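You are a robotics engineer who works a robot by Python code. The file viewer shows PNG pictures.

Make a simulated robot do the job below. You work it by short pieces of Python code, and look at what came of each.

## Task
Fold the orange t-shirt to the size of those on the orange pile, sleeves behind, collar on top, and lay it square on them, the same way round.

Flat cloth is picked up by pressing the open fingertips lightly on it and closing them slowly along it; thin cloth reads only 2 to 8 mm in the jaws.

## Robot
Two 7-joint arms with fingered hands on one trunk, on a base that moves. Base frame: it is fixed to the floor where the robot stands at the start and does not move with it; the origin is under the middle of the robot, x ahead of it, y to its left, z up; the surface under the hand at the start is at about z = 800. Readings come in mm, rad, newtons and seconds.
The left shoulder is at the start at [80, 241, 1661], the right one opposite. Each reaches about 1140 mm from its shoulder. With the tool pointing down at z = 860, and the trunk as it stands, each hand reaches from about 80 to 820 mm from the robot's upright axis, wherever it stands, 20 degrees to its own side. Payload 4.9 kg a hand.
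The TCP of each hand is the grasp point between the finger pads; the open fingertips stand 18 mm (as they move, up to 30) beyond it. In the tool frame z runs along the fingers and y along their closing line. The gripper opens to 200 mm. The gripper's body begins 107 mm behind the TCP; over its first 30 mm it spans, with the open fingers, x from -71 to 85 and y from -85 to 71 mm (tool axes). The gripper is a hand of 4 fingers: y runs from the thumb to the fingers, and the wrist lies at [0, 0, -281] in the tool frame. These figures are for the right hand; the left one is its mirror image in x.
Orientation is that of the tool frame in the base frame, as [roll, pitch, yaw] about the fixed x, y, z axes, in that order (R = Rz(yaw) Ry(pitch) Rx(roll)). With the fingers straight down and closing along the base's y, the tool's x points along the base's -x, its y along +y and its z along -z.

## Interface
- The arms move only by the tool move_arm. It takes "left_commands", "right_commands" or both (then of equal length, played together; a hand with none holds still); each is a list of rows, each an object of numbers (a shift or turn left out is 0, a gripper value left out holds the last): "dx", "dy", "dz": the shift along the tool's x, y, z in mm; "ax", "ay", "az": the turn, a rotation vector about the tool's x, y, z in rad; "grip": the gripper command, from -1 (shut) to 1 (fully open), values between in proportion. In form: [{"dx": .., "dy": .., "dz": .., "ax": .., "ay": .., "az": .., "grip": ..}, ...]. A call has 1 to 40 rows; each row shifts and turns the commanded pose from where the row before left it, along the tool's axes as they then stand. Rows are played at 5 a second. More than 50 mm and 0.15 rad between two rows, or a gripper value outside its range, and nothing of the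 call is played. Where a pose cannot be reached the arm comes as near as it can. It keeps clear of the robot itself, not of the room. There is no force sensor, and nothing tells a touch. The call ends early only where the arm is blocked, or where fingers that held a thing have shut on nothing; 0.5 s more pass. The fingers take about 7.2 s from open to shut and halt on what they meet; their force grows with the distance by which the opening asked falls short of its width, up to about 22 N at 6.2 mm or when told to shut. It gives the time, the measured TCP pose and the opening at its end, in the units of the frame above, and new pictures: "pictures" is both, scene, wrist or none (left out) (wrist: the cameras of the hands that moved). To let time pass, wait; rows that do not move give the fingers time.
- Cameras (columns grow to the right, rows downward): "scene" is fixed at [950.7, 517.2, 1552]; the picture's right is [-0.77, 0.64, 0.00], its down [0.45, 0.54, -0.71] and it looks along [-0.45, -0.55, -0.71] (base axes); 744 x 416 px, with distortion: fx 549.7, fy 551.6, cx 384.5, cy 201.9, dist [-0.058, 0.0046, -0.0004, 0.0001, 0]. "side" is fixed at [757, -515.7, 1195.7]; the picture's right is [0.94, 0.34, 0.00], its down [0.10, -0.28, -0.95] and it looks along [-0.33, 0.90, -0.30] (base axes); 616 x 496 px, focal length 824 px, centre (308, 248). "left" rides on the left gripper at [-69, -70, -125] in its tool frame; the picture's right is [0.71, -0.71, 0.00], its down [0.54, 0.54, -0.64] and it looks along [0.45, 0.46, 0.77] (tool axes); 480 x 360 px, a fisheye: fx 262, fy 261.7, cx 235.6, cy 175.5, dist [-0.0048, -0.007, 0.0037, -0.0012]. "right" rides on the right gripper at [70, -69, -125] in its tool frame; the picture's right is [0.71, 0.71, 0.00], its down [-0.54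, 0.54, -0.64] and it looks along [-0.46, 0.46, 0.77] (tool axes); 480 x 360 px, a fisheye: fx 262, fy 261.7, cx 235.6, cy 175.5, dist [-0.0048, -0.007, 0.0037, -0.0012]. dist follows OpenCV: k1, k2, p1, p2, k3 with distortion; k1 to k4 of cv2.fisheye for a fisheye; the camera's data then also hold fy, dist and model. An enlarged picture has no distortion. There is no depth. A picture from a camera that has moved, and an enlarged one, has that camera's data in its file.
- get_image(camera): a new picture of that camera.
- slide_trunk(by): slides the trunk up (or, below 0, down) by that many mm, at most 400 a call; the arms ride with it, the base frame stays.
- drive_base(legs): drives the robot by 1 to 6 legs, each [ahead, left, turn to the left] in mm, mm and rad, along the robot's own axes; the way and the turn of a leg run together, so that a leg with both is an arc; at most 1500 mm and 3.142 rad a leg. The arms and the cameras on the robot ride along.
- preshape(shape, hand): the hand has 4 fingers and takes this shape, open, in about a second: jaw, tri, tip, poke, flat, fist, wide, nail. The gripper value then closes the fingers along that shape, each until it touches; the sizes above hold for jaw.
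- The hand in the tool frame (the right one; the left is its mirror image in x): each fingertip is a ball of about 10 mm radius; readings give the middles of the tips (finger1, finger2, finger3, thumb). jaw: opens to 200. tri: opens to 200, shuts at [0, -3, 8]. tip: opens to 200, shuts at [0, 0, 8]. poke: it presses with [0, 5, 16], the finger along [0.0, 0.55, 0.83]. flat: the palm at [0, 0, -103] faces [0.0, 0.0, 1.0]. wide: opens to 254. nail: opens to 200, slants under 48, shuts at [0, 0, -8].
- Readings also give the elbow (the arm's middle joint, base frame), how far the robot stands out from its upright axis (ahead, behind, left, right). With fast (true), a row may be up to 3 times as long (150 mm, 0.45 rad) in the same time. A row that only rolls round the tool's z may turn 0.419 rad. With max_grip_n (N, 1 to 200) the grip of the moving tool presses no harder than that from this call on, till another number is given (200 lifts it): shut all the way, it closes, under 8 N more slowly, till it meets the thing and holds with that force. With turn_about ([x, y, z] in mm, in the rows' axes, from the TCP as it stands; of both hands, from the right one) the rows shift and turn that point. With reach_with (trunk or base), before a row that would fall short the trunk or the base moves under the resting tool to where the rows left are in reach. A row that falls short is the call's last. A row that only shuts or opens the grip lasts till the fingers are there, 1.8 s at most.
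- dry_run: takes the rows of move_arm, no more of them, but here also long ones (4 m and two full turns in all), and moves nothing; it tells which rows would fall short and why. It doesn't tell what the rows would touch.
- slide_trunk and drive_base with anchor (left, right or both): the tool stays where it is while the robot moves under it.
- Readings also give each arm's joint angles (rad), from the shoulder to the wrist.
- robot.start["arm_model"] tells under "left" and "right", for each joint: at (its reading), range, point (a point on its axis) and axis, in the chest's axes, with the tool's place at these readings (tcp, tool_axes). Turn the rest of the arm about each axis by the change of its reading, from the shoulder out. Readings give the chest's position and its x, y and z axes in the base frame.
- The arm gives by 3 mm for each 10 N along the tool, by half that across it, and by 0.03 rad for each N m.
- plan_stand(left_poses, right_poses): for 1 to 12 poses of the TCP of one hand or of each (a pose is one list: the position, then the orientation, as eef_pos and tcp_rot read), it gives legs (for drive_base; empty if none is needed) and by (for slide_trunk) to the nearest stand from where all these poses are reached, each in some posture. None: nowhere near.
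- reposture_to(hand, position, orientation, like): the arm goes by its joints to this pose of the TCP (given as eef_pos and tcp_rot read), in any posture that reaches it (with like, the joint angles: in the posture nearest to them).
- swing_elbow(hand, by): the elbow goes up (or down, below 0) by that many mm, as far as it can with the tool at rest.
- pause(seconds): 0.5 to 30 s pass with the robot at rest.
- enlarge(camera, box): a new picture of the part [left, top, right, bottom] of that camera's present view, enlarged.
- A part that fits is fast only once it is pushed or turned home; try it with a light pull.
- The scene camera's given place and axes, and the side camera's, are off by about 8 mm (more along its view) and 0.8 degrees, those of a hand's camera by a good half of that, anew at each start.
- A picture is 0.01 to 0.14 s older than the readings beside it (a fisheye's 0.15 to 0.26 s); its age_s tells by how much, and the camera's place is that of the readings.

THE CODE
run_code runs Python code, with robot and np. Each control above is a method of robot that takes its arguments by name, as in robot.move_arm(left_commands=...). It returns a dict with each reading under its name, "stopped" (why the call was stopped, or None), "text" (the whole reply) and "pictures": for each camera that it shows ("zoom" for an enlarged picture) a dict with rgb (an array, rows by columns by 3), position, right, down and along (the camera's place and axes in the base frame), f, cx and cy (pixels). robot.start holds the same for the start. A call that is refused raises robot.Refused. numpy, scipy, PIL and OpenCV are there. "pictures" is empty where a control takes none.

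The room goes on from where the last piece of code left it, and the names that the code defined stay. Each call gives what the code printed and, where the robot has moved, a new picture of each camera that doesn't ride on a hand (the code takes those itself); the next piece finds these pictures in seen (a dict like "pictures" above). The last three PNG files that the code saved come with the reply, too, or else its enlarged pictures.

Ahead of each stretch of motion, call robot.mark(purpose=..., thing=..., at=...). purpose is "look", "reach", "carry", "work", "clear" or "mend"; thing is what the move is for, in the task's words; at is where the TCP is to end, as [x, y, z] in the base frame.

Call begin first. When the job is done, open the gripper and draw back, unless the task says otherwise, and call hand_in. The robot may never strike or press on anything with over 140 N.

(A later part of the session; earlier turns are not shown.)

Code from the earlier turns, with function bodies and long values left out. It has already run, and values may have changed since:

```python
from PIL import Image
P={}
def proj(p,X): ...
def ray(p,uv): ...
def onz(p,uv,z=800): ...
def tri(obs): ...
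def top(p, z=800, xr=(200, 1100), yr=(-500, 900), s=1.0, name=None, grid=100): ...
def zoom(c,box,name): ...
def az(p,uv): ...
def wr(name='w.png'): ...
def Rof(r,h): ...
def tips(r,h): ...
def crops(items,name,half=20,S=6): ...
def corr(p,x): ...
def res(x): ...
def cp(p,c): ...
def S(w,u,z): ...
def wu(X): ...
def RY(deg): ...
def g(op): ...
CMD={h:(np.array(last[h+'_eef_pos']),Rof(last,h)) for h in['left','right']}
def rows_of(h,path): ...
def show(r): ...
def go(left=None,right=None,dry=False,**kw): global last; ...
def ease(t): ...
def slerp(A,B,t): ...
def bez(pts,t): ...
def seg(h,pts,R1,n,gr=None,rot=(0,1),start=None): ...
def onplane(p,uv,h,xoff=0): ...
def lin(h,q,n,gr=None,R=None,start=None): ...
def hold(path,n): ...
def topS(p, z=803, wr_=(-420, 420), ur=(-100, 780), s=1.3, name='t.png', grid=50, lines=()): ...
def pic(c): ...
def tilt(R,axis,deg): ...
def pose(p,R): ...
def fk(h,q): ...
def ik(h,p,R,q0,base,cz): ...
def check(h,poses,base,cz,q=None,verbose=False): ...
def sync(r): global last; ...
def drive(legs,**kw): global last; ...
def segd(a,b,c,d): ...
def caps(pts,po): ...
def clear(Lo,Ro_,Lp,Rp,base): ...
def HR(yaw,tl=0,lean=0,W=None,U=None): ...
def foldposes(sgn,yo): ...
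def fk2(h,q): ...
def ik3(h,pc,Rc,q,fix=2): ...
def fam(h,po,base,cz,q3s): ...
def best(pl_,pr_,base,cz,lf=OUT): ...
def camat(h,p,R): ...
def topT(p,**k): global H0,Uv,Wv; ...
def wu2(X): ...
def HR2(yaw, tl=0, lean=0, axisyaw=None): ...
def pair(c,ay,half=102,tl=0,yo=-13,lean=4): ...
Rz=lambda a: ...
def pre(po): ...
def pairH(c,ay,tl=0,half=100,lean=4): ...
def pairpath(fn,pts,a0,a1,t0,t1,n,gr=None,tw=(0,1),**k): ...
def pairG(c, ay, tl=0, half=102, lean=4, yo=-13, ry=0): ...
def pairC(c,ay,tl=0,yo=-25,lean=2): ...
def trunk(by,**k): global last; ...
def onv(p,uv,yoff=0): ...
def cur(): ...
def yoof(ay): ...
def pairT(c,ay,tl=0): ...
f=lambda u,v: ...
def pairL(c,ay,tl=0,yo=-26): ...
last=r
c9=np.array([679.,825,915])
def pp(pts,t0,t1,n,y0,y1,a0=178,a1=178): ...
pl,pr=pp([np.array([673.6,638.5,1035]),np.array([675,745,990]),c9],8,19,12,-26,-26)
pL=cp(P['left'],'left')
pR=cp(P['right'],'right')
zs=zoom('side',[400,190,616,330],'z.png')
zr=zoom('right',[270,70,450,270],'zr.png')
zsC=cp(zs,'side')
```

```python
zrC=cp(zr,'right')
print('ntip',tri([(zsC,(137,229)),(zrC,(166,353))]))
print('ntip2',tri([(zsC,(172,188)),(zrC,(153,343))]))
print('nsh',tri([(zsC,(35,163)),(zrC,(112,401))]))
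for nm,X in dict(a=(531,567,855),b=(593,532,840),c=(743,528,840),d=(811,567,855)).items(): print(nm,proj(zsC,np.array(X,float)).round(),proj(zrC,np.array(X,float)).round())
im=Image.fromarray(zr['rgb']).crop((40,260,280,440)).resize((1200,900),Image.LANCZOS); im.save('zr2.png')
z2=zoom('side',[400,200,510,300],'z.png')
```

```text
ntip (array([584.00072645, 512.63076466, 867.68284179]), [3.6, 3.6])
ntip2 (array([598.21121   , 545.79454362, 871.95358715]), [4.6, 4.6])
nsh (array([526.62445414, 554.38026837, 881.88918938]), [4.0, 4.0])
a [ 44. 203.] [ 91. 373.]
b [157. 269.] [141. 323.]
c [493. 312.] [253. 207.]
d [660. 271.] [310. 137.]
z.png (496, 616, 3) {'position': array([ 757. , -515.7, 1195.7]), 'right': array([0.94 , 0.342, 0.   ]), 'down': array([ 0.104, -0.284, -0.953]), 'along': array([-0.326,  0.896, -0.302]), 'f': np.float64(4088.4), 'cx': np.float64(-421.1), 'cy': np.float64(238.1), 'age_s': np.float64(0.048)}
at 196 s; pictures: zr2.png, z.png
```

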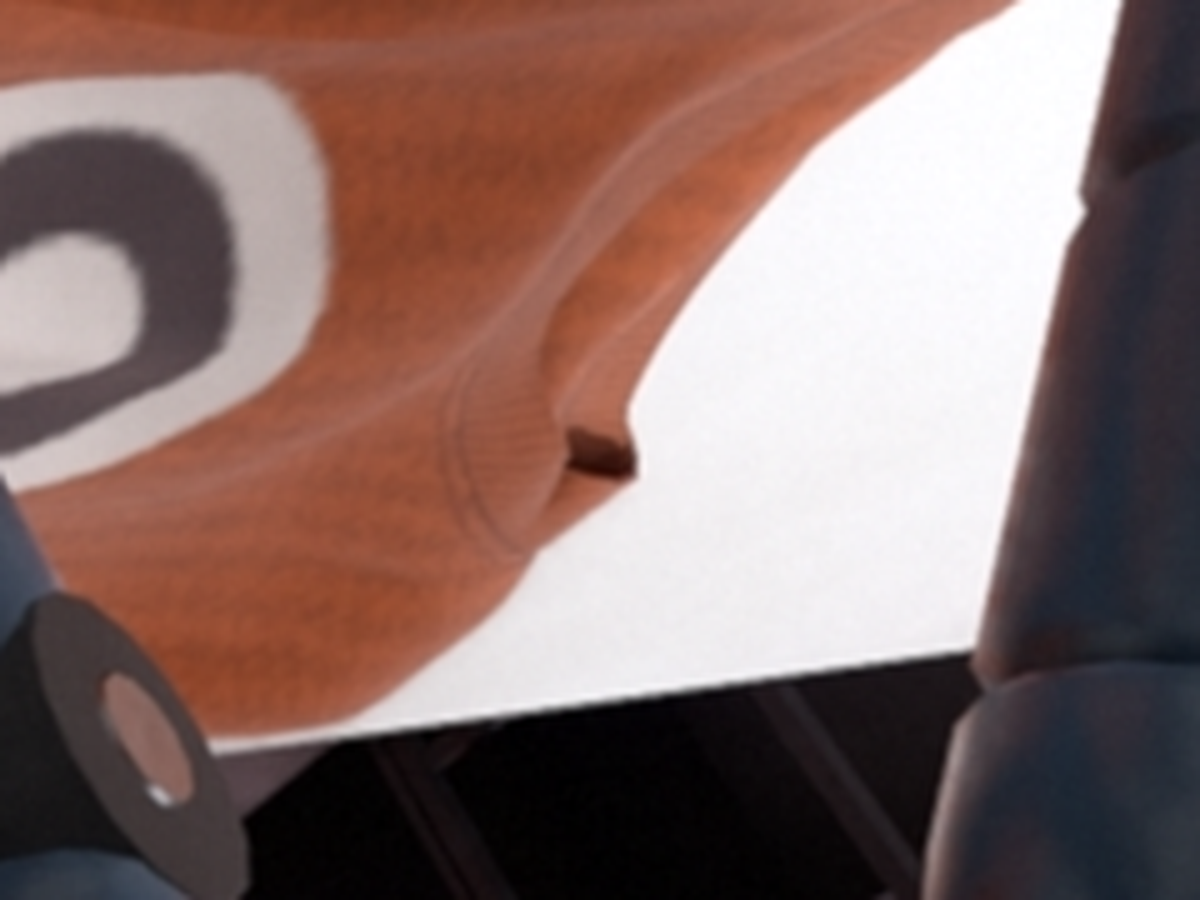

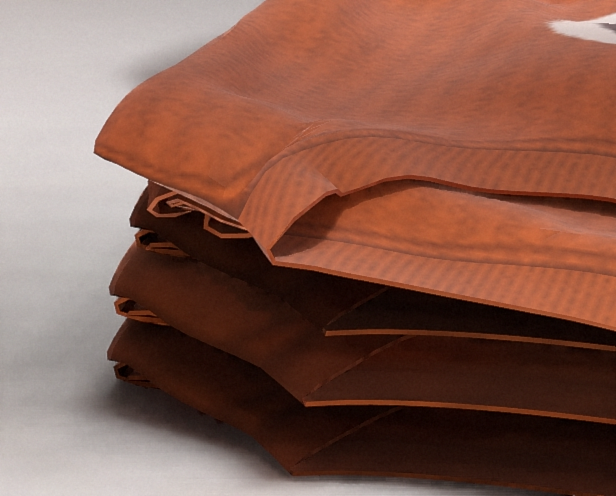

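```python
c10=np.array([681.,865,887])
pl2,pr2=pp([c9,np.array([680,850,903.]),c10],19,24,6,-26,-25,178,179)
go(pl2,pr2,dry=True)
d=robot.dry_run(left_commands=rows_of('left',pl2)[0],right_commands=rows_of('right',pr2)[0])
if 'every row' in d['text']:
    go(pl2,pr2)
    zs=zoom('side',[400,190,616,330],'z.png'); wr()
    pL=cp(P['left'],'left'); pR=cp(P['right'],'right')
    a=top(pL,865,(480,880),(470,930),1.6,'tl.png',50); b=top(pR,865,(480,880),(470,930),1.6,'tr.png',50)
    Image.fromarray(np.hstack([np.array(Image.open('tl.png')),np.array(Image.open('tr.png'))])).save('t.png')
    Image.open('z.png').save('z.png'); Image.open('w.png').save('w.png')
```

```text
every row is in reach
left fingertips at the last pose, as now bent (base frame): [[688.0, 821.0, 903.0], [600.0, 872.0, 878.0], [480.0, 911.0, 858.0], [580.0, 857.0, 883.0]]
right fingertips at the last pose, as now bent (base frame): [[881.0, 815.0, 898.0], [764.0, 859.0, 880.0], [673.0, 911.0, 865.0], [782.0, 872.0, 878.0]]
t 197.5 stopped None
left [584.  868.1 887. ] wu [-146.7 -375.1] err [-0.1  1.4  0. ] [-0.1 -0.2 -0. ] open 3.8 tips [-11.3, 11.6, 6.9] [0.2, -9.4, 8.1] tipz [894.8 868.9 848.1 872.9] 
   q [1.089, 1.016, -2.135, 1.89, 1.164, -1.0, 1.761] elb [270.0, 1230.0, 1282.0]
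right [778.1 865.2 887.1] wu [  46.4 -394.9] err [0.2 1.9 0.1] [-0.  -0.3 -0.1] open 3.5 tips [-10.8, 7.3, 9.7] [-0.1, -10.5, 5.0] tipz [888.4 869.4 854.7 868.5] 
   q [-0.192, 1.157, -1.866, 0.726, 1.417, -1.485, -2.927] elb [647.0, 639.0, 1346.0]
z.png (496, 616, 3) {'position': array([ 757. , -515.7, 1195.7]), 'right': array([0.94 , 0.342, 0.   ]), 'down': array([ 0.104, -0.284, -0.953]), 'along': array([-0.326,  0.896, -0.302]), 'f': np.float64(2350.7), 'cx': np.float64(-262.4), 'cy': np.float64(213.8), 'age_s': np.float64(0.038)}
at 198 s; pictures: scene, side, t.png, z.png, w.png
```

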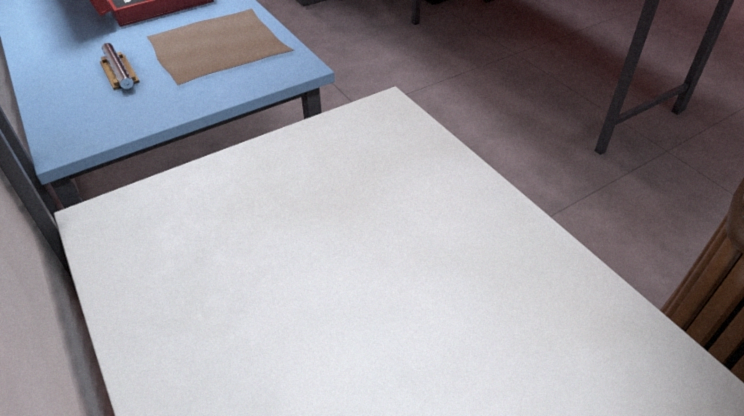

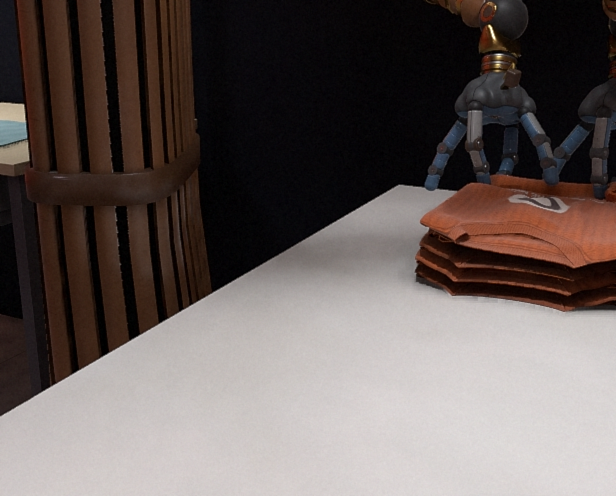

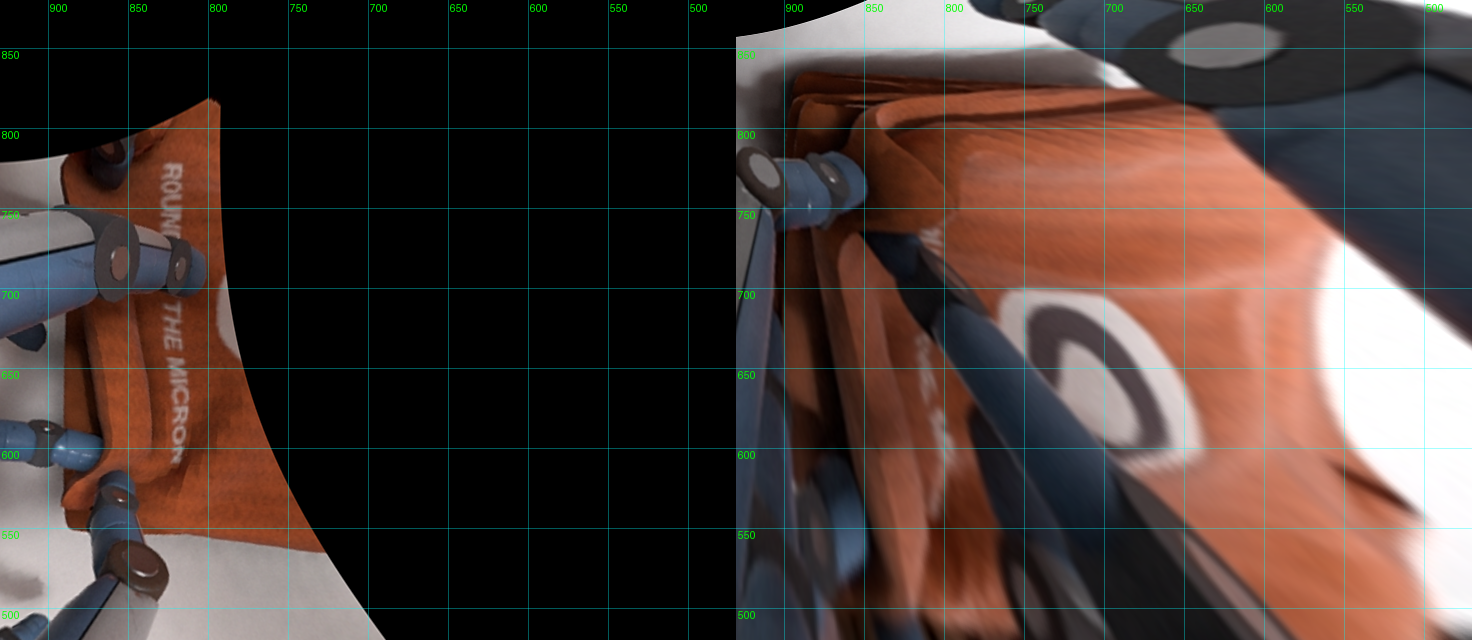

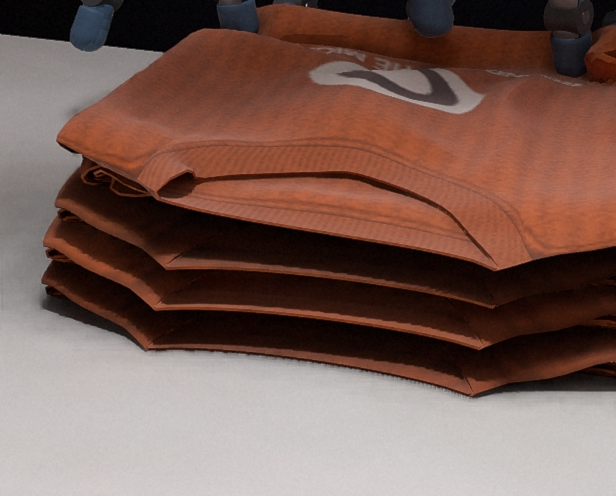

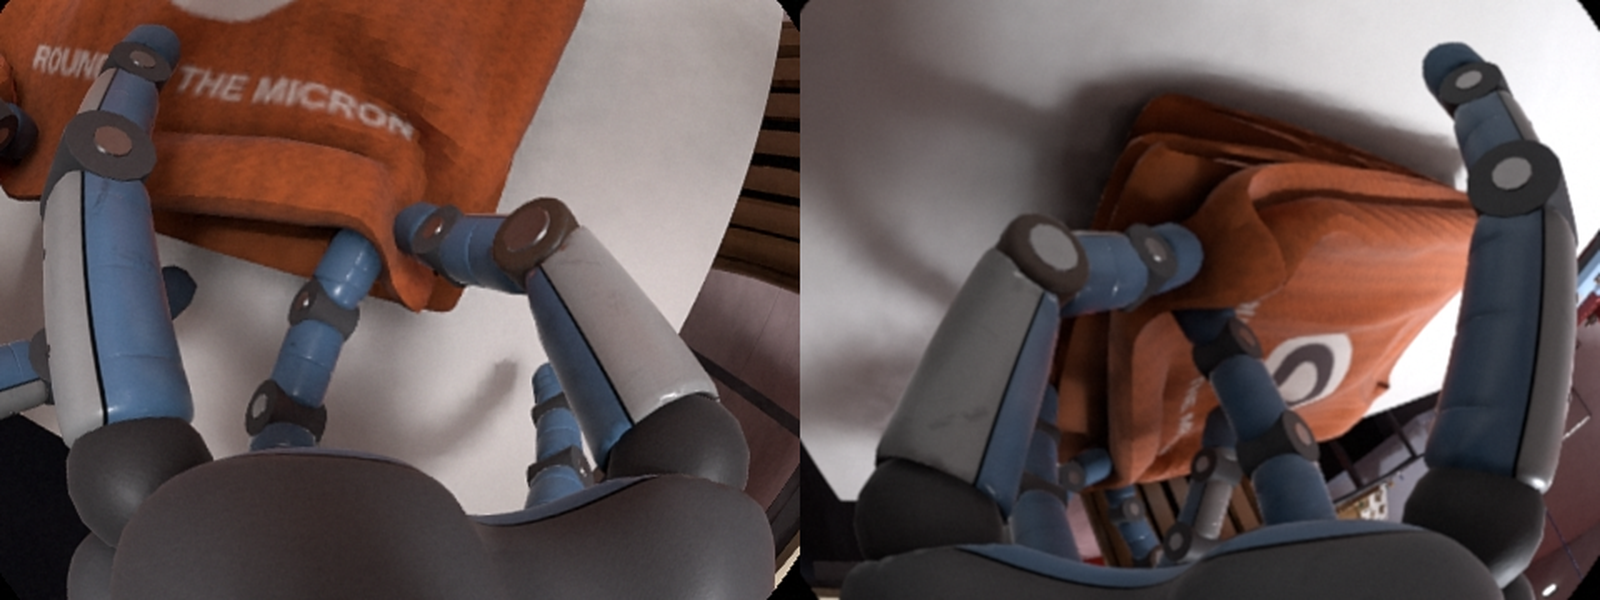

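```python
zsC=cp(zs,'side'); zr=zoom('right',[270,70,450,270],'zr0.png'); zrC=cp(zr,'right')
zr2=zoom('right',[150,50,350,310],'zr.png'); zl2=zoom('left',[60,40,320,220],'zl.png'); z3=zoom('side',[466,150,616,240],'z.png')
print(cp(P['left'],'left')['position'],cp(P['right'],'right')['position'])
print(tri([(zsC,(157,197)),(cp(P['right'],'right'),((1389-800)/1.6667,386/1.6667))]))
print([np.round(onz(zsC,(498,269),z)).tolist() for z in (850,855,860,865)])
```

```text
zr0.png (480, 480, 3) {'position': array([874.2, 943.2, 986.2]), 'right': array([ 0.321, -0.871,  0.373]), 'down': array([-0.702,  0.046,  0.711]), 'along': array([-0.636, -0.49 , -0.596]), 'f': np.float64(440.9), 'cx': np.float64(-48.6), 'cy': np.float64(255.1), 'age_s': np.float64(0.167)}
zr.png (480, 480, 3) {'position': array([874.2, 943.2, 986.2]), 'right': array([ 0.321, -0.871,  0.373]), 'down': array([-0.702,  0.046,  0.711]), 'along': array([-0.636, -0.49 , -0.596]), 'f': np.float64(408.5), 'cx': np.float64(210.2), 'cy': np.float64(229.6), 'age_s': np.float64(0.167)}
zl.png (480, 480, 3) {'position': array([ 611.7,  835.6, 1039.4]), 'right': array([-0.945, -0.309,  0.106]), 'down': array([-0.269,  0.92 ,  0.284]), 'along': array([-0.185,  0.24 , -0.953]), 'f': np.float64(376.4), 'cx': np.float64(340.4), 'cy': np.float64(332.9), 'age_s': np.float64(0.212)}
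z.png (496, 616, 3) {'position': array([ 757. , -515.7, 1195.7]), 'right': array([0.94 , 0.342, 0.   ]), 'down': array([ 0.104, -0.284, -0.953]), 'along': array([-0.326,  0.896, -0.302]), 'f': np.float64(3385.0), 'cx': np.float64(-648.9), 'cy': np.float64(465.7), 'age_s': np.float64(0.075)}
[ 612.43399634  841.875043   1042.525948  ] [872.85236195 943.46919098 984.48043254]
(array([588.90553881, 540.85985061, 873.29599169]), [1.4, 1.4])
[[743.0, 558.0, 850.0], [743.0, 543.0, 855.0], [743.0, 528.0, 860.0], [743.0, 513.0, 865.0]]
at 199 s; pictures: zr.png, zl.png, z.png
```

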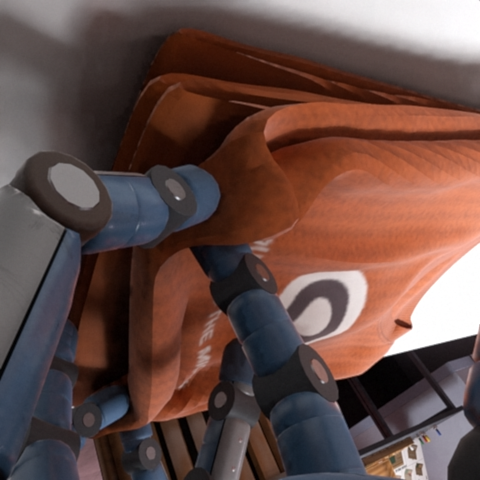

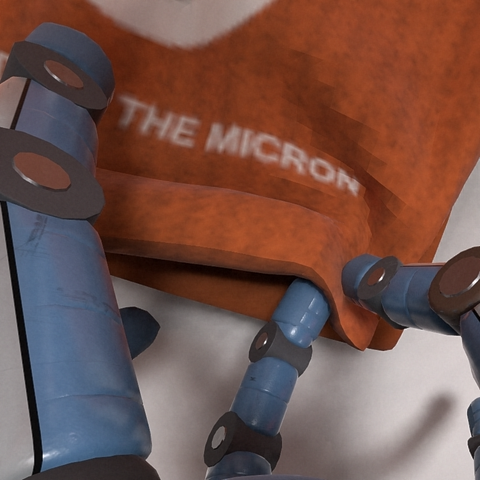

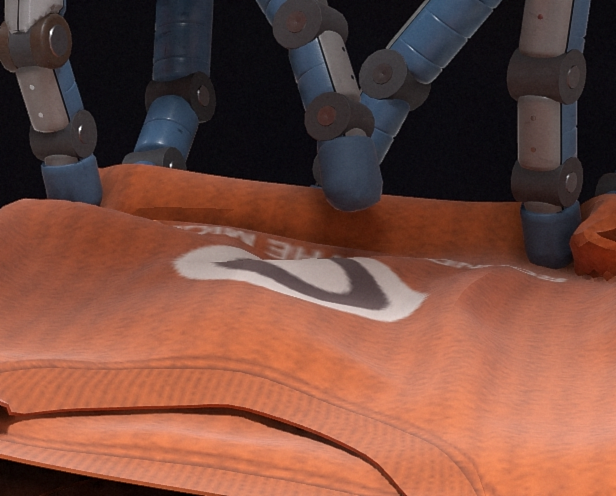

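```python
robot.mark(purpose='clear',thing='orange t-shirt',at=[681,869,892])
pl3,pr3=pp([c10,np.array([681,869,891.])],24,24,6,-25,-25,179,179)
pl3=[(p,R,g(34)) for p,R,_ in pl3]; pr3=[(p,R,g(34)) for p,R,_ in pr3]
go(pl3,pr3)
z3=zoom('side',[400,160,616,330],'z.png'); wr()
```

```text
t 201.5 stopped None
left [584.  872.6 890.9] wu [-147.2 -379.6] err [-0.1  1.9 -0.1] [-0.1 -0.1 -0. ] open 33.6 tips [0.4, 25.8, 8.9] [0.7, -27.4, 8.5] tipz [922.  863.5 863.8 882.7] 
   q [1.094, 1.023, -2.131, 1.895, 1.171, -1.007, 1.756] elb [268.0, 1232.0, 1285.0]
right [778.  869.5 891.2] wu [  45.8 -399.2] err [0.1 2.2 0.2] [-0.1 -0.4 -0.1] open 35.0 tips [0.1, 27.6, 7.8] [-0.2, -26.6, 8.3] tipz [915.3 884.6 871.  863.5] 
   q [-0.199, 1.162, -1.859, 0.724, 1.417, -1.492, -2.925] elb [647.0, 642.0, 1348.0]
z.png (496, 616, 3) {'position': array([ 757. , -515.7, 1195.7]), 'right': array([0.94 , 0.342, 0.   ]), 'down': array([ 0.104, -0.284, -0.953]), 'along': array([-0.326,  0.896, -0.302]), 'f': np.float64(2350.7), 'cx': np.float64(-262.4), 'cy': np.float64(256.6), 'age_s': np.float64(0.093)}
at 202 s; pictures: scene, side, z.png, w.png
```

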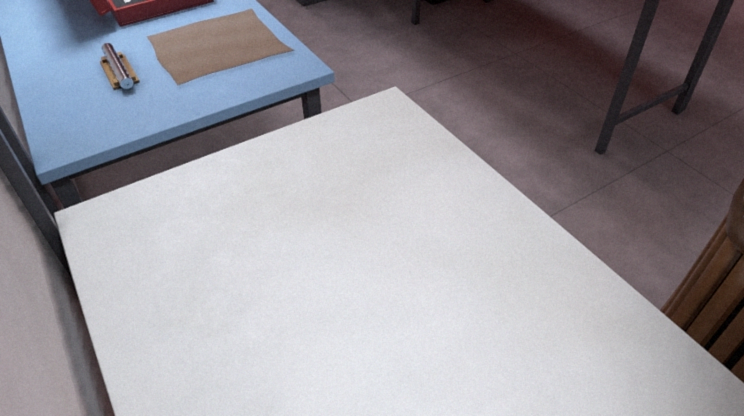

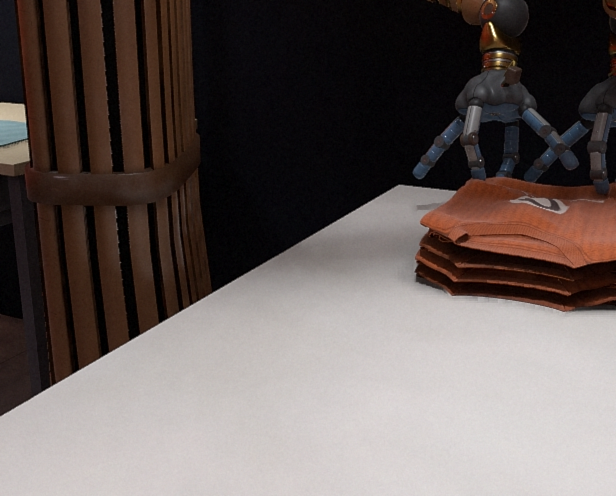

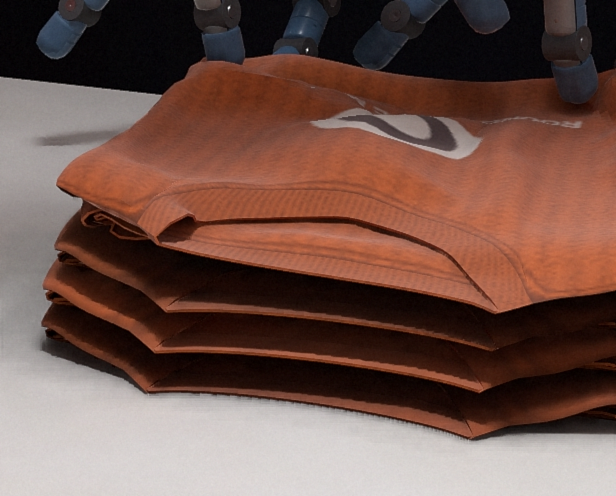

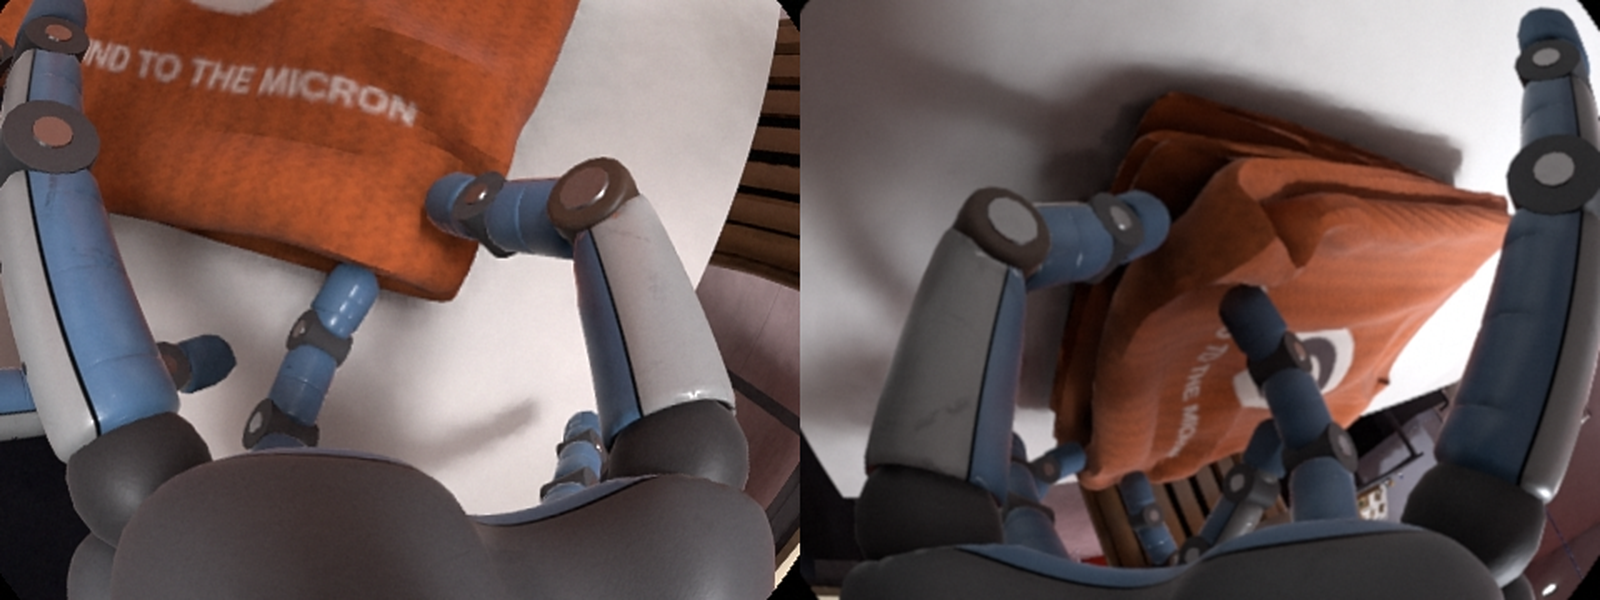

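```python
zr2=zoom('right',[180,60,340,220],'zr.png'); zl2=zoom('left',[0,0,120,120],'zl.png'); z3=zoom('side',[556,160,616,220],'z.png')
print(tips(last,'right'),tips(last,'left'))
```

```text
zr.png (480, 480, 3) {'position': array([874.3, 947.7, 989.2]), 'right': array([ 0.321, -0.87 ,  0.374]), 'down': array([-0.701,  0.047,  0.711]), 'along': array([-0.636, -0.491, -0.595]), 'f': np.float64(699.8), 'cx': np.float64(161.8), 'cy': np.float64(352.3), 'age_s': np.float64(0.173)}
zl.png (480, 480, 3) {'position': array([ 611.8,  839.2, 1043.4]), 'right': array([-0.946, -0.308,  0.106]), 'down': array([-0.268,  0.92 ,  0.285]), 'along': array([-0.185,  0.241, -0.953]), 'f': np.float64(250.9), 'cx': np.float64(537.9), 'cy': np.float64(537.9), 'age_s': np.float64(0.218)}
z.png (496, 616, 3) {'position': array([ 757. , -515.7, 1195.7]), 'right': array([0.94 , 0.342, 0.   ]), 'down': array([ 0.104, -0.284, -0.953]), 'along': array([-0.326,  0.896, -0.302]), 'f': np.float64(6814.0), 'cx': np.float64(-1930.1), 'cy': np.float64(727.5), 'age_s': np.float64(0.081)}
[[909.54817495 814.19591326 925.31752711]
 [765.6268214  843.84757671 894.58638903]
 [648.00145603 935.74183065 880.95849438]
 [789.2483416  887.83219771 873.48290829]] [[715.77320668 821.08028996 932.0499876 ]
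 [595.19105851 890.42880736 873.52461978]
 [452.31024941 935.0369608  873.80217802]
 [571.6239394  846.77504189 892.74517278]]
at 205 s; pictures: zr.png, zl.png, z.png
```

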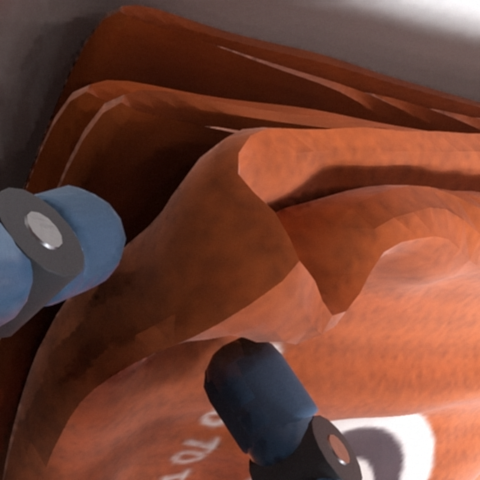

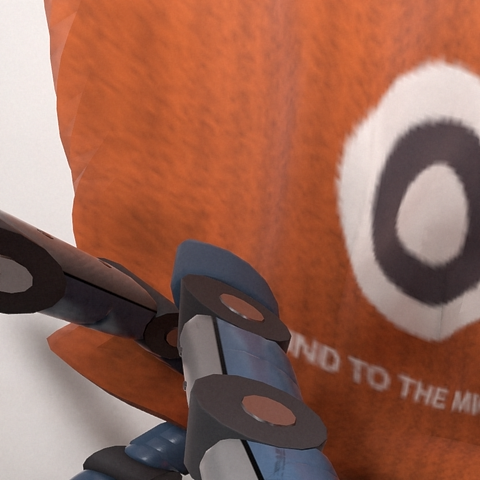

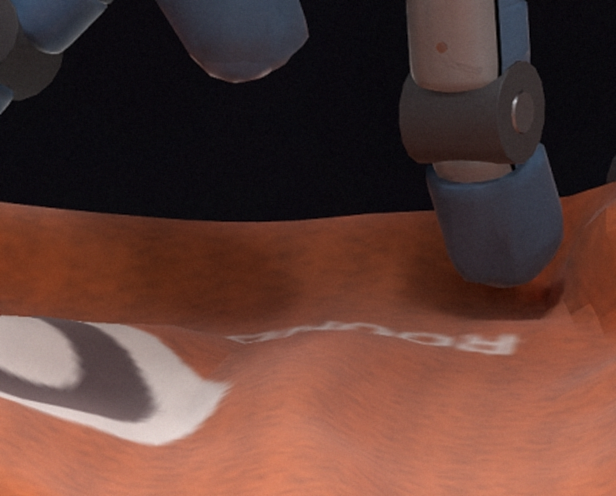

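```python
A=cp(zr2,'right'); B=cp(zl2,'left'); S=cp(z3,'side')
for uv in [(298,262),(272,208),(238,170),(335,313),(245,135)]:
    print(uv,tri([(A,uv),(B,(48,337))]))
for uv in [(298,262),(272,208),(238,170),(335,313),(245,135),(190,340),(90,395),(10,470)]:
    print(uv,[np.round(onz(A,uv,z)).tolist() for z in (860,870,880,890,900)])
for uv in [(48,337),(75,322),(180,418),(72,170)]:
    print('L',uv,[np.round(onz(B,uv,z)).tolist() for z in (860,870,880,890,900)])
pL=cp(P['left'],'left'); pR=cp(P['right'],'right')
a=top(pL,875,(500,860),(740,930),3,'tl.png',20); b=top(pR,875,(500,860),(740,930),3,'tr.png',20)
Image.fromarray(np.hstack([np.array(Image.open('tl.png')),np.array(Image.open('tr.png'))])).save('t.png')
```

```text
(298, 262) (array([806.15474997, 855.64509061, 902.0425166 ]), [0.1, 0.1])
(272, 208) (array([813.5403864 , 858.17527877, 894.47096454]), [2.6, 2.6])
(238, 170) (array([818.2064822 , 861.30090455, 888.66332122]), [6.0, 6.0])
(335, 313) (array([799.78647611, 852.5091633 , 910.01059856]), [3.8, 3.8])
(245, 135) (array([823.6928182 , 861.03797204, 884.97779686]), [5.3, 5.3])
(298, 262) [[773.0, 810.0, 860.0], [781.0, 821.0, 870.0], [789.0, 832.0, 880.0], [797.0, 843.0, 890.0], [805.0, 853.0, 900.0]]
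(272, 208) [[791.0, 829.0, 860.0], [798.0, 839.0, 870.0], [804.0, 848.0, 880.0], [810.0, 857.0, 890.0], [817.0, 867.0, 900.0]]
(238, 170) [[801.0, 845.0, 860.0], [807.0, 853.0, 870.0], [813.0, 861.0, 880.0], [818.0, 869.0, 890.0], [824.0, 877.0, 900.0]]
(335, 313) [[752.0, 782.0, 860.0], [762.0, 795.0, 870.0], [771.0, 808.0, 880.0], [781.0, 821.0, 890.0], [790.0, 834.0, 900.0]]
(245, 135) [[811.0, 848.0, 860.0], [816.0, 855.0, 870.0], [820.0, 863.0, 880.0], [825.0, 871.0, 890.0], [830.0, 879.0, 900.0]]
(190, 340) [[742.0, 835.0, 860.0], [753.0, 844.0, 870.0], [763.0, 853.0, 880.0], [773.0, 862.0, 890.0], [783.0, 871.0, 900.0]]
(90, 395) [[720.0, 862.0, 860.0], [732.0, 869.0, 870.0], [744.0, 876.0, 880.0], [756.0, 882.0, 890.0], [768.0, 889.0, 900.0]]
(10, 470) [[686.0, 881.0, 860.0], [700.0, 886.0, 870.0], [715.0, 892.0, 880.0], [730.0, 897.0, 890.0], [744.0, 902.0, 900.0]]
L (48, 337) [[862.0, 859.0, 860.0], [849.0, 858.0, 870.0], [836.0, 857.0, 880.0], [822.0, 857.0, 890.0], [809.0, 856.0, 900.0]]
L (75, 322) [[850.0, 847.0, 860.0], [837.0, 847.0, 870.0], [825.0, 847.0, 880.0], [812.0, 847.0, 890.0], [799.0, 847.0, 900.0]]
L (180, 418) [[805.0, 881.0, 860.0], [795.0, 879.0, 870.0], [785.0, 877.0, 880.0], [774.0, 875.0, 890.0], [764.0, 873.0, 900.0]]
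L (72, 170) [[844.0, 781.0, 860.0], [832.0, 785.0, 870.0], [819.0, 788.0, 880.0], [807.0, 791.0, 890.0], [794.0, 795.0, 900.0]]
at 205 s; pictures: tl.png, tr.png, t.png
```

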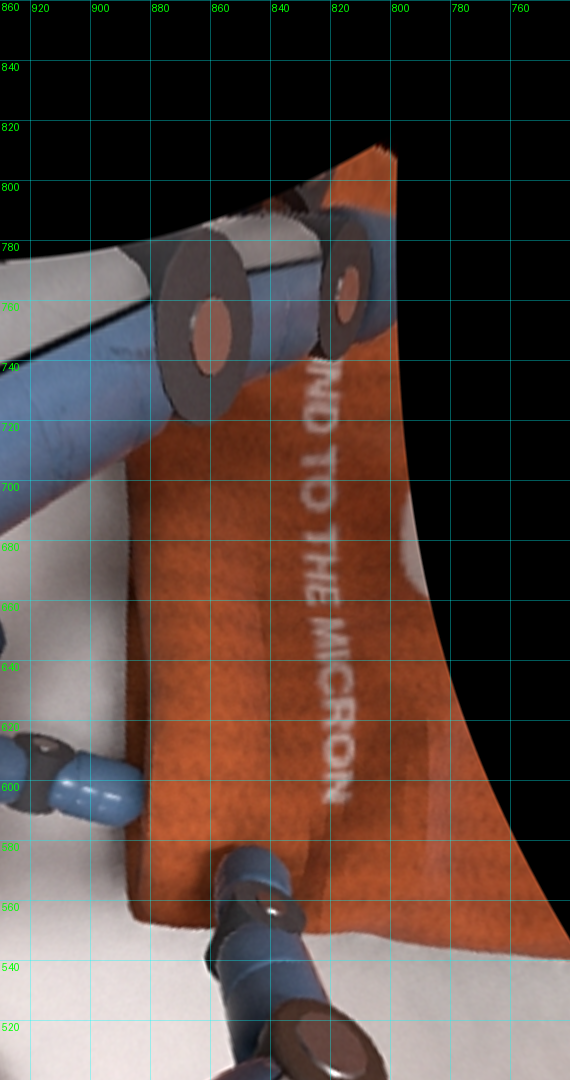

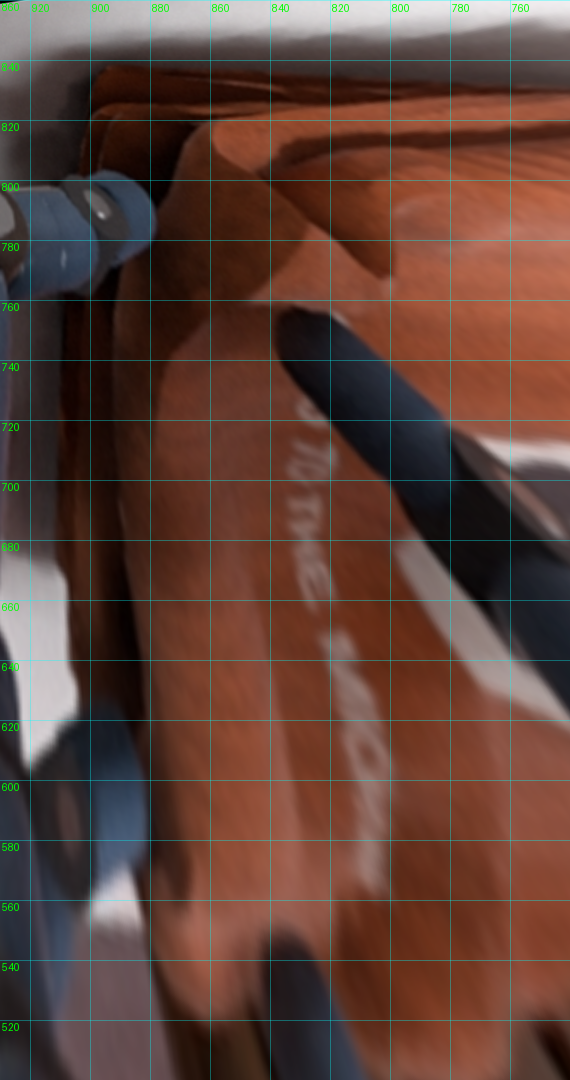

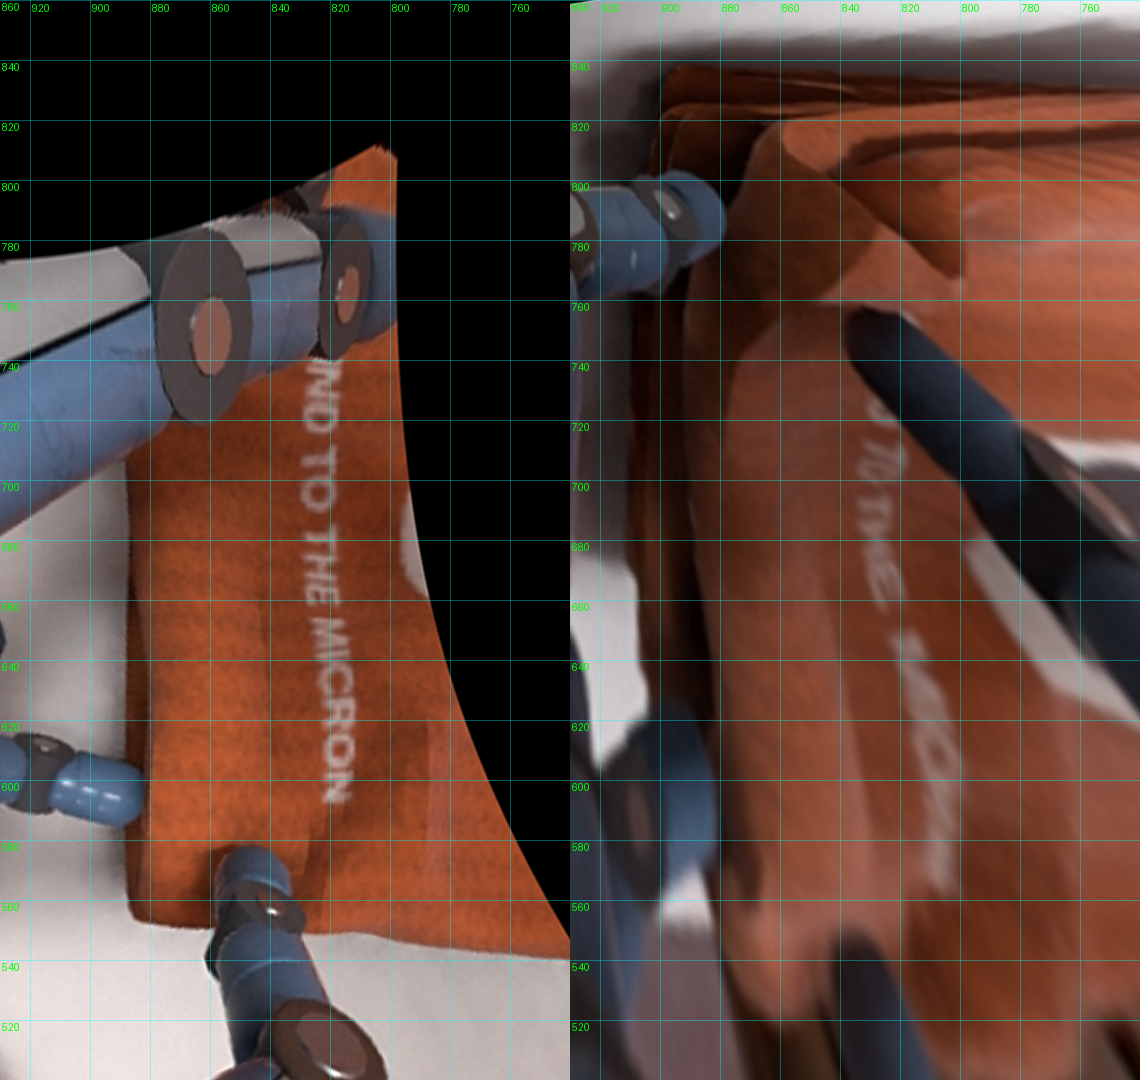

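```python
t2=np.array(last['right_fingertips'][1]); F0=CMD['right'][0]+CMD['right'][1]@t2; print(F0)
def sweepR(pts,n,yo1,tl1):
    out=[]
    for i in range(1,n+1):
        e=ease(i/n); R=pairL(c10,179,24+(tl1-24)*e,yo=-25+(yo1+25)*e)[1][1]; F=bez(pts,e); out.append((F-R@t2,R,None))
    return out
pts=[F0,np.array([790,838,890.]),np.array([800,860,886.]),np.array([814,903,884.])]
for yo1,tl1 in ((-25,24),(-35,24),(-35,14),(-45,14),(-45,24)):
    pr4=sweepR(pts,9,yo1,tl1); print(yo1,tl1,pr4[-1][0].round()); go(None,pr4,dry=True)
    print(best(pl3[-1][:2],pr4[-1][:2],(162,619,.297),1535))
print(last['text'])
```

```text
[765.59377337 841.62301797 894.4390184 ]
-25 24 [826. 929. 881.]
right hand would fall short: row 3, 4, 5, 6, 7, 8 (row 3: joint 7 at its end (1 is at the shoulder); short by 4.0 mm and 0.0 rad; the last pose is in reach with the trunk moved by -150.0 mm; with reach_with the robot looks for a place from which the rows are in reach)
right fingertips at the last pose, as now bent (base frame): [[958.0, 875.0, 914.0], [814.0, 905.0, 884.0], [696.0, 996.0, 871.0], [838.0, 949.0, 863.0]]
R--
-35 24 [830. 926. 881.]
right hand would fall short: row 4, 5, 6, 7, 8 (row 4: joint 7 at its end (1 is at the shoulder); short by 5.0 mm and 0.017 rad; the last pose is in reach with the trunk moved by -150.0 mm; with reach_with the robot looks for a place from which the rows are in reach)
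right fingertips at the last pose, as now bent (base frame): [[949.0, 853.0, 924.0], [814.0, 905.0, 884.0], [713.0, 1014.0, 863.0], [846.0, 944.0, 865.0]]
R--
-35 14 [830. 926. 886.]
right hand would fall short: row 8 (row 8: joint 7 at its end (1 is at the shoulder); short by 13.0 mm and 0.017 rad; the last pose is in reach with the trunk moved by -50.0 mm; with reach_with the robot looks for a place from which the rows are in reach)
right fingertips at the last pose, as now bent (base frame): [[949.0, 847.0, 914.0], [814.0, 905.0, 884.0], [713.0, 1016.0, 882.0], [846.0, 947.0, 872.0]]
R--
-45 14 [834. 923. 886.]
right hand would fall short: row 8 (row 8: the arm is stretched; short by 11.0 mm and 0.035 rad; the last pose is in reach with the trunk moved by -50.0 mm; with reach_with the robot looks for a place from which the rows are in reach)
right fingertips at the last pose, as now bent (base frame): [[936.0, 825.0, 920.0], [814.0, 905.0, 884.0], [733.0, 1031.0, 877.0], [853.0, 941.0, 873.0]]
R--
-45 24 [834. 923. 883.]
right hand would fall short: row 5, 6, 7, 8, 9 (row 5: joint 7 at its end (1 is at the shoulder); short by 9.0 mm and 0.035 rad; the last pose is in reach with the trunk moved by -150.0 mm; with reach_with the robot looks for a place from which the rows are in reach)
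right fingertips at the last pose, as now bent (base frame): [[936.0, 833.0, 933.0], [814.0, 905.0, 884.0], [733.0, 1028.0, 856.0], [853.0, 939.0, 867.0]]
R--
time: 201.5
left_eef_pos: [584.0, 872.6, 890.9]
left_tcp_rot: [-2.77, 0.204, 2.733]
left_opening: 33.6
left_shape: tip
left_fingertips: [[-146.8, 0.5, -12.7], [0.4, 25.8, 8.9], [146.1, 0.0, -13.7], [0.7, -27.4, 8.5]]
left_joint angles: [1.094, 1.023, -2.131, 1.895, 1.171, -1.007, 1.756]
left_elbow: [268.0, 1232.0, 1285.0]
right_eef_pos: [778.0, 869.5, 891.2]
right_tcp_rot: [2.747, -0.15, -0.435]
right_opening: 35.0
right_shape: tip
right_fingertips: [[146.1, -0.1, -13.5], [0.1, 27.6, 7.8], [-145.7, -0.4, -12.8], [-0.2, -26.6, 8.3]]
right_joint angles: [-0.199, 1.162, -1.859, 0.724, 1.417, -1.492, -2.925]
right_elbow: [647.0, 642.0, 1348.0]
left joints allow a turn about the tool's z of: [5.061, -1.745]
right joints allow a turn about the tool's z of: [5.934, 0.0]
trunk travel left (down, up): [-555.0, 285.0]
robot x, y, heading: [162.1, 619.3, 0.297]
stands out: [810.0, 300.0, 640.0, 330.0]
chest position: [167.7, 625.5, 1536.6]
chest axes: [[0.9561, 0.2932, -0.0045], [-0.2932, 0.9561, -0.002], [0.0038, 0.0032, 1.0]]
at 205 s; pictures: scene, side
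```

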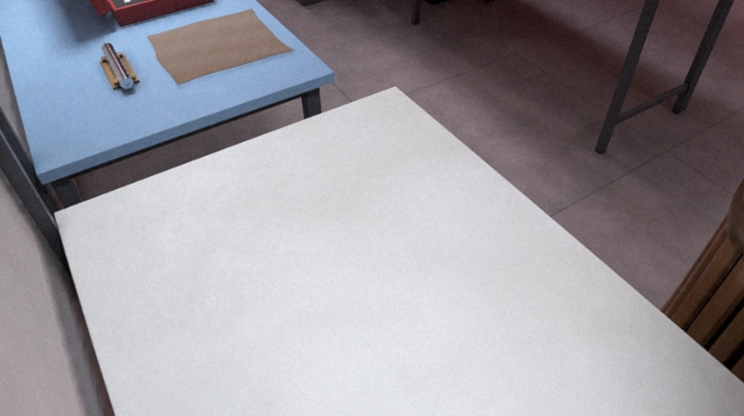

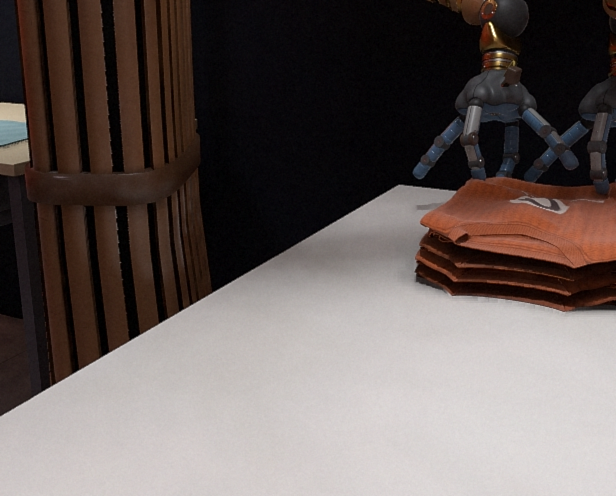

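```python
pts=[F0,np.array([790,838,890.]),np.array([801,858,886.]),np.array([814,900,884.])]
for yo1,tl1 in ((-35,8),(-35,4),(-40,6)):
    pr4=sweepR(pts,9,yo1,tl1); p,R,_=pr4[-1]
    pr4+= [(p+np.array(d),R,None) for d in ([0,2,14],[0,2,40],[0,0,66],[0,0,78])]
    print(yo1,tl1,p.round()); go(None,pr4,dry=True)
    if (yo1,tl1)==(-35,6): pass
pr4=sweepR(pts,9,-35,6); p,R,_=pr4[-1]
pr4+= [(p+np.array(d),R,None) for d in ([0,2,14],[0,2,40],[0,0,66],[0,0,78])]
T=np.array(last['right_fingertips'])
for p,R,_ in pr4: print(np.round(p+T@R.T).astype(int).tolist())
pL0=CMD['left'][0]
pl4=[]
for i in range(1,14):
    e=ease(i/13); R=pairL(c10,179,24+8*e,yo=-25)[0][1]
    pl4.append((bez([pL0,pL0+[0,10,90],np.array([545,860,1090.])],e),R,None))
go(pl4,pr4,dry=True)
for k in (0,2,4,6,8,12): print(best(pl4[k][:2],pr4[k][:2],(162,619,.297),1535))
```

```text
-35 8 [830. 923. 888.]
every row is in reach
right fingertips at the last pose, as now bent (base frame): [[948.0, 841.0, 987.0], [814.0, 902.0, 962.0], [712.0, 1012.0, 971.0], [846.0, 945.0, 955.0]]
-35 4 [830. 923. 890.]
every row is in reach
right fingertips at the last pose, as now bent (base frame): [[949.0, 839.0, 983.0], [814.0, 902.0, 962.0], [713.0, 1011.0, 979.0], [846.0, 946.0, 958.0]]
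-40 6 [832. 922. 889.]
every row is in reach
right fingertips at the last pose, as now bent (base frame): [[942.0, 829.0, 986.0], [814.0, 902.0, 962.0], [722.0, 1020.0, 974.0], [849.0, 942.0, 956.0]]
[[912, 811, 924], [768, 841, 894], [651, 934, 882], [792, 885, 873]]
[[918, 808, 923], [774, 841, 893], [658, 936, 883], [799, 886, 874]]
[[924, 806, 921], [782, 844, 891], [668, 941, 884], [808, 888, 874]]
[[931, 806, 918], [790, 849, 889], [679, 950, 886], [817, 894, 874]]
[[937, 811, 915], [798, 859, 887], [689, 963, 888], [826, 904, 875]]
[[942, 819, 912], [804, 872, 886], [699, 978, 891], [834, 916, 876]]
[[946, 828, 910], [809, 885, 885], [706, 994, 894], [840, 929, 877]]
[[948, 835, 908], [813, 896, 884], [711, 1006, 896], [844, 939, 877]]
[[949, 839, 907], [814, 900, 884], [713, 1010, 897], [846, 944, 878]]
[[949, 841, 921], [814, 902, 898], [713, 1012, 911], [846, 946, 892]]
[[949, 841, 947], [814, 902, 924], [713, 1012, 937], [846, 946, 918]]
[[949, 839, 973], [814, 900, 950], [713, 1010, 963], [846, 944, 944]]
[[949, 839, 985], [814, 900, 962], [713, 1010, 975], [846, 944, 956]]
every row is in reach
left fingertips at the last pose, as now bent (base frame): [[676.0, 817.0, 1138.0], [557.0, 877.0, 1070.0], [413.0, 921.0, 1064.0], [533.0, 837.0, 1096.0]]
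right fingertips at the last pose, as now bent (base frame): [[949.0, 840.0, 984.0], [814.0, 902.0, 962.0], [713.0, 1012.0, 975.0], [846.0, 945.0, 956.0]]
61[0.47,0.07|1.7,-2.9]
77[0.47,0.09|1.7,-2.9]
99[0.47,0.12|1.8,-2.9]
125[0.47,0.12|1.8,-2.9]
125[0.39,0.11|1.8,-2.9]
155[0.30,0.22|1.8,-2.8]
at 205 s; pictures: scene, side
```

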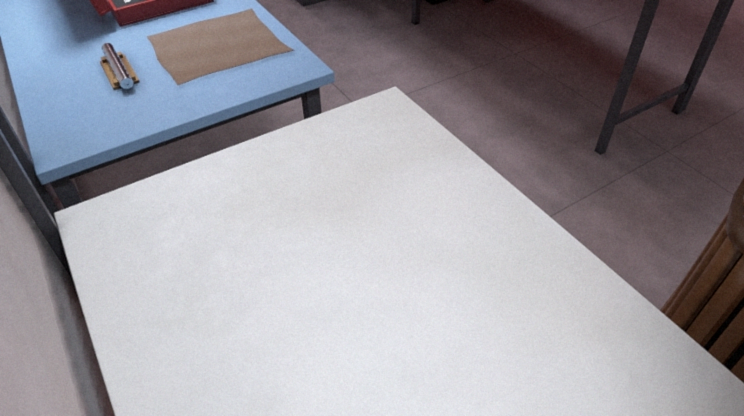

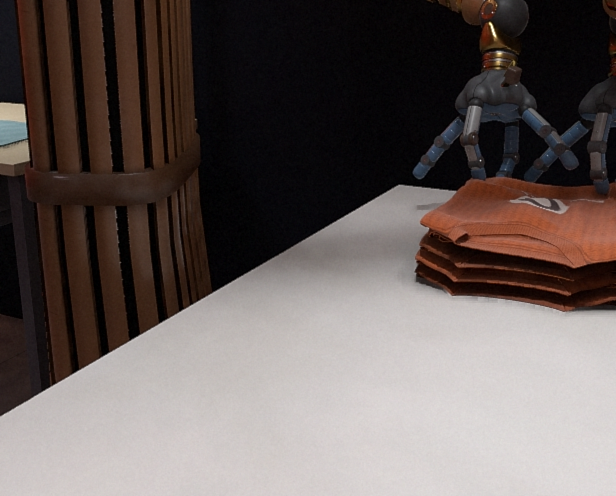

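```python
robot.mark(purpose='work',thing='far corner of the orange t-shirt',at=[round(float(v)) for v in pr4[-1][0]])
go(pl4,pr4)
z3=zoom('side',[400,160,616,330],'z.png'); wr()
pL=cp(P['left'],'left'); pR=cp(P['right'],'right')
a=top(pL,870,(480,880),(470,930),1.6,'tl.png',50); b=top(pR,870,(480,880),(470,930),1.6,'tr.png',50)
Image.fromarray(np.hstack([np.array(Image.open('tl.png')),np.array(Image.open('tr.png'))])).save('t.png')
Image.open('z.png').save('z.png'); Image.open('w.png').save('w.png')
```

```text
t 207.8 stopped None
left [ 544.8  862.3 1090.1] wu [-184.9 -364.8] err [-0.2  2.3  0.1] [ 0.1 -0.   0.2] open 33.6 tips [0.4, 25.8, 8.9] [0.7, -27.4, 8.5] tipz [1127.4 1060.4 1055.2 1085.5] 
   q [1.23, 1.192, -1.934, 2.271, 1.435, -1.141, 1.859] elb [224.0, 1283.0, 1358.0]
right [830.1 924.9 966.9] wu [  91.1 -460.3] err [-0.3  1.9  0.1] [ 0.  -0.1 -0.2] open 34.3 tips [0.1, 27.6, 7.8] [-0.2, -26.6, 8.3] tipz [975.1 952.  964.8 945.9] 
   q [-0.023, 1.265, -1.777, 0.941, 1.438, -1.335, -2.763] elb [698.0, 586.0, 1393.0]
z.png (496, 616, 3) {'position': array([ 757. , -515.7, 1195.7]), 'right': array([0.94 , 0.342, 0.   ]), 'down': array([ 0.104, -0.284, -0.953]), 'along': array([-0.326,  0.896, -0.302]), 'f': np.float64(2350.7), 'cx': np.float64(-262.4), 'cy': np.float64(256.6), 'age_s': np.float64(0.04)}
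at 208 s; pictures: scene, side, t.png, z.png, w.png
```

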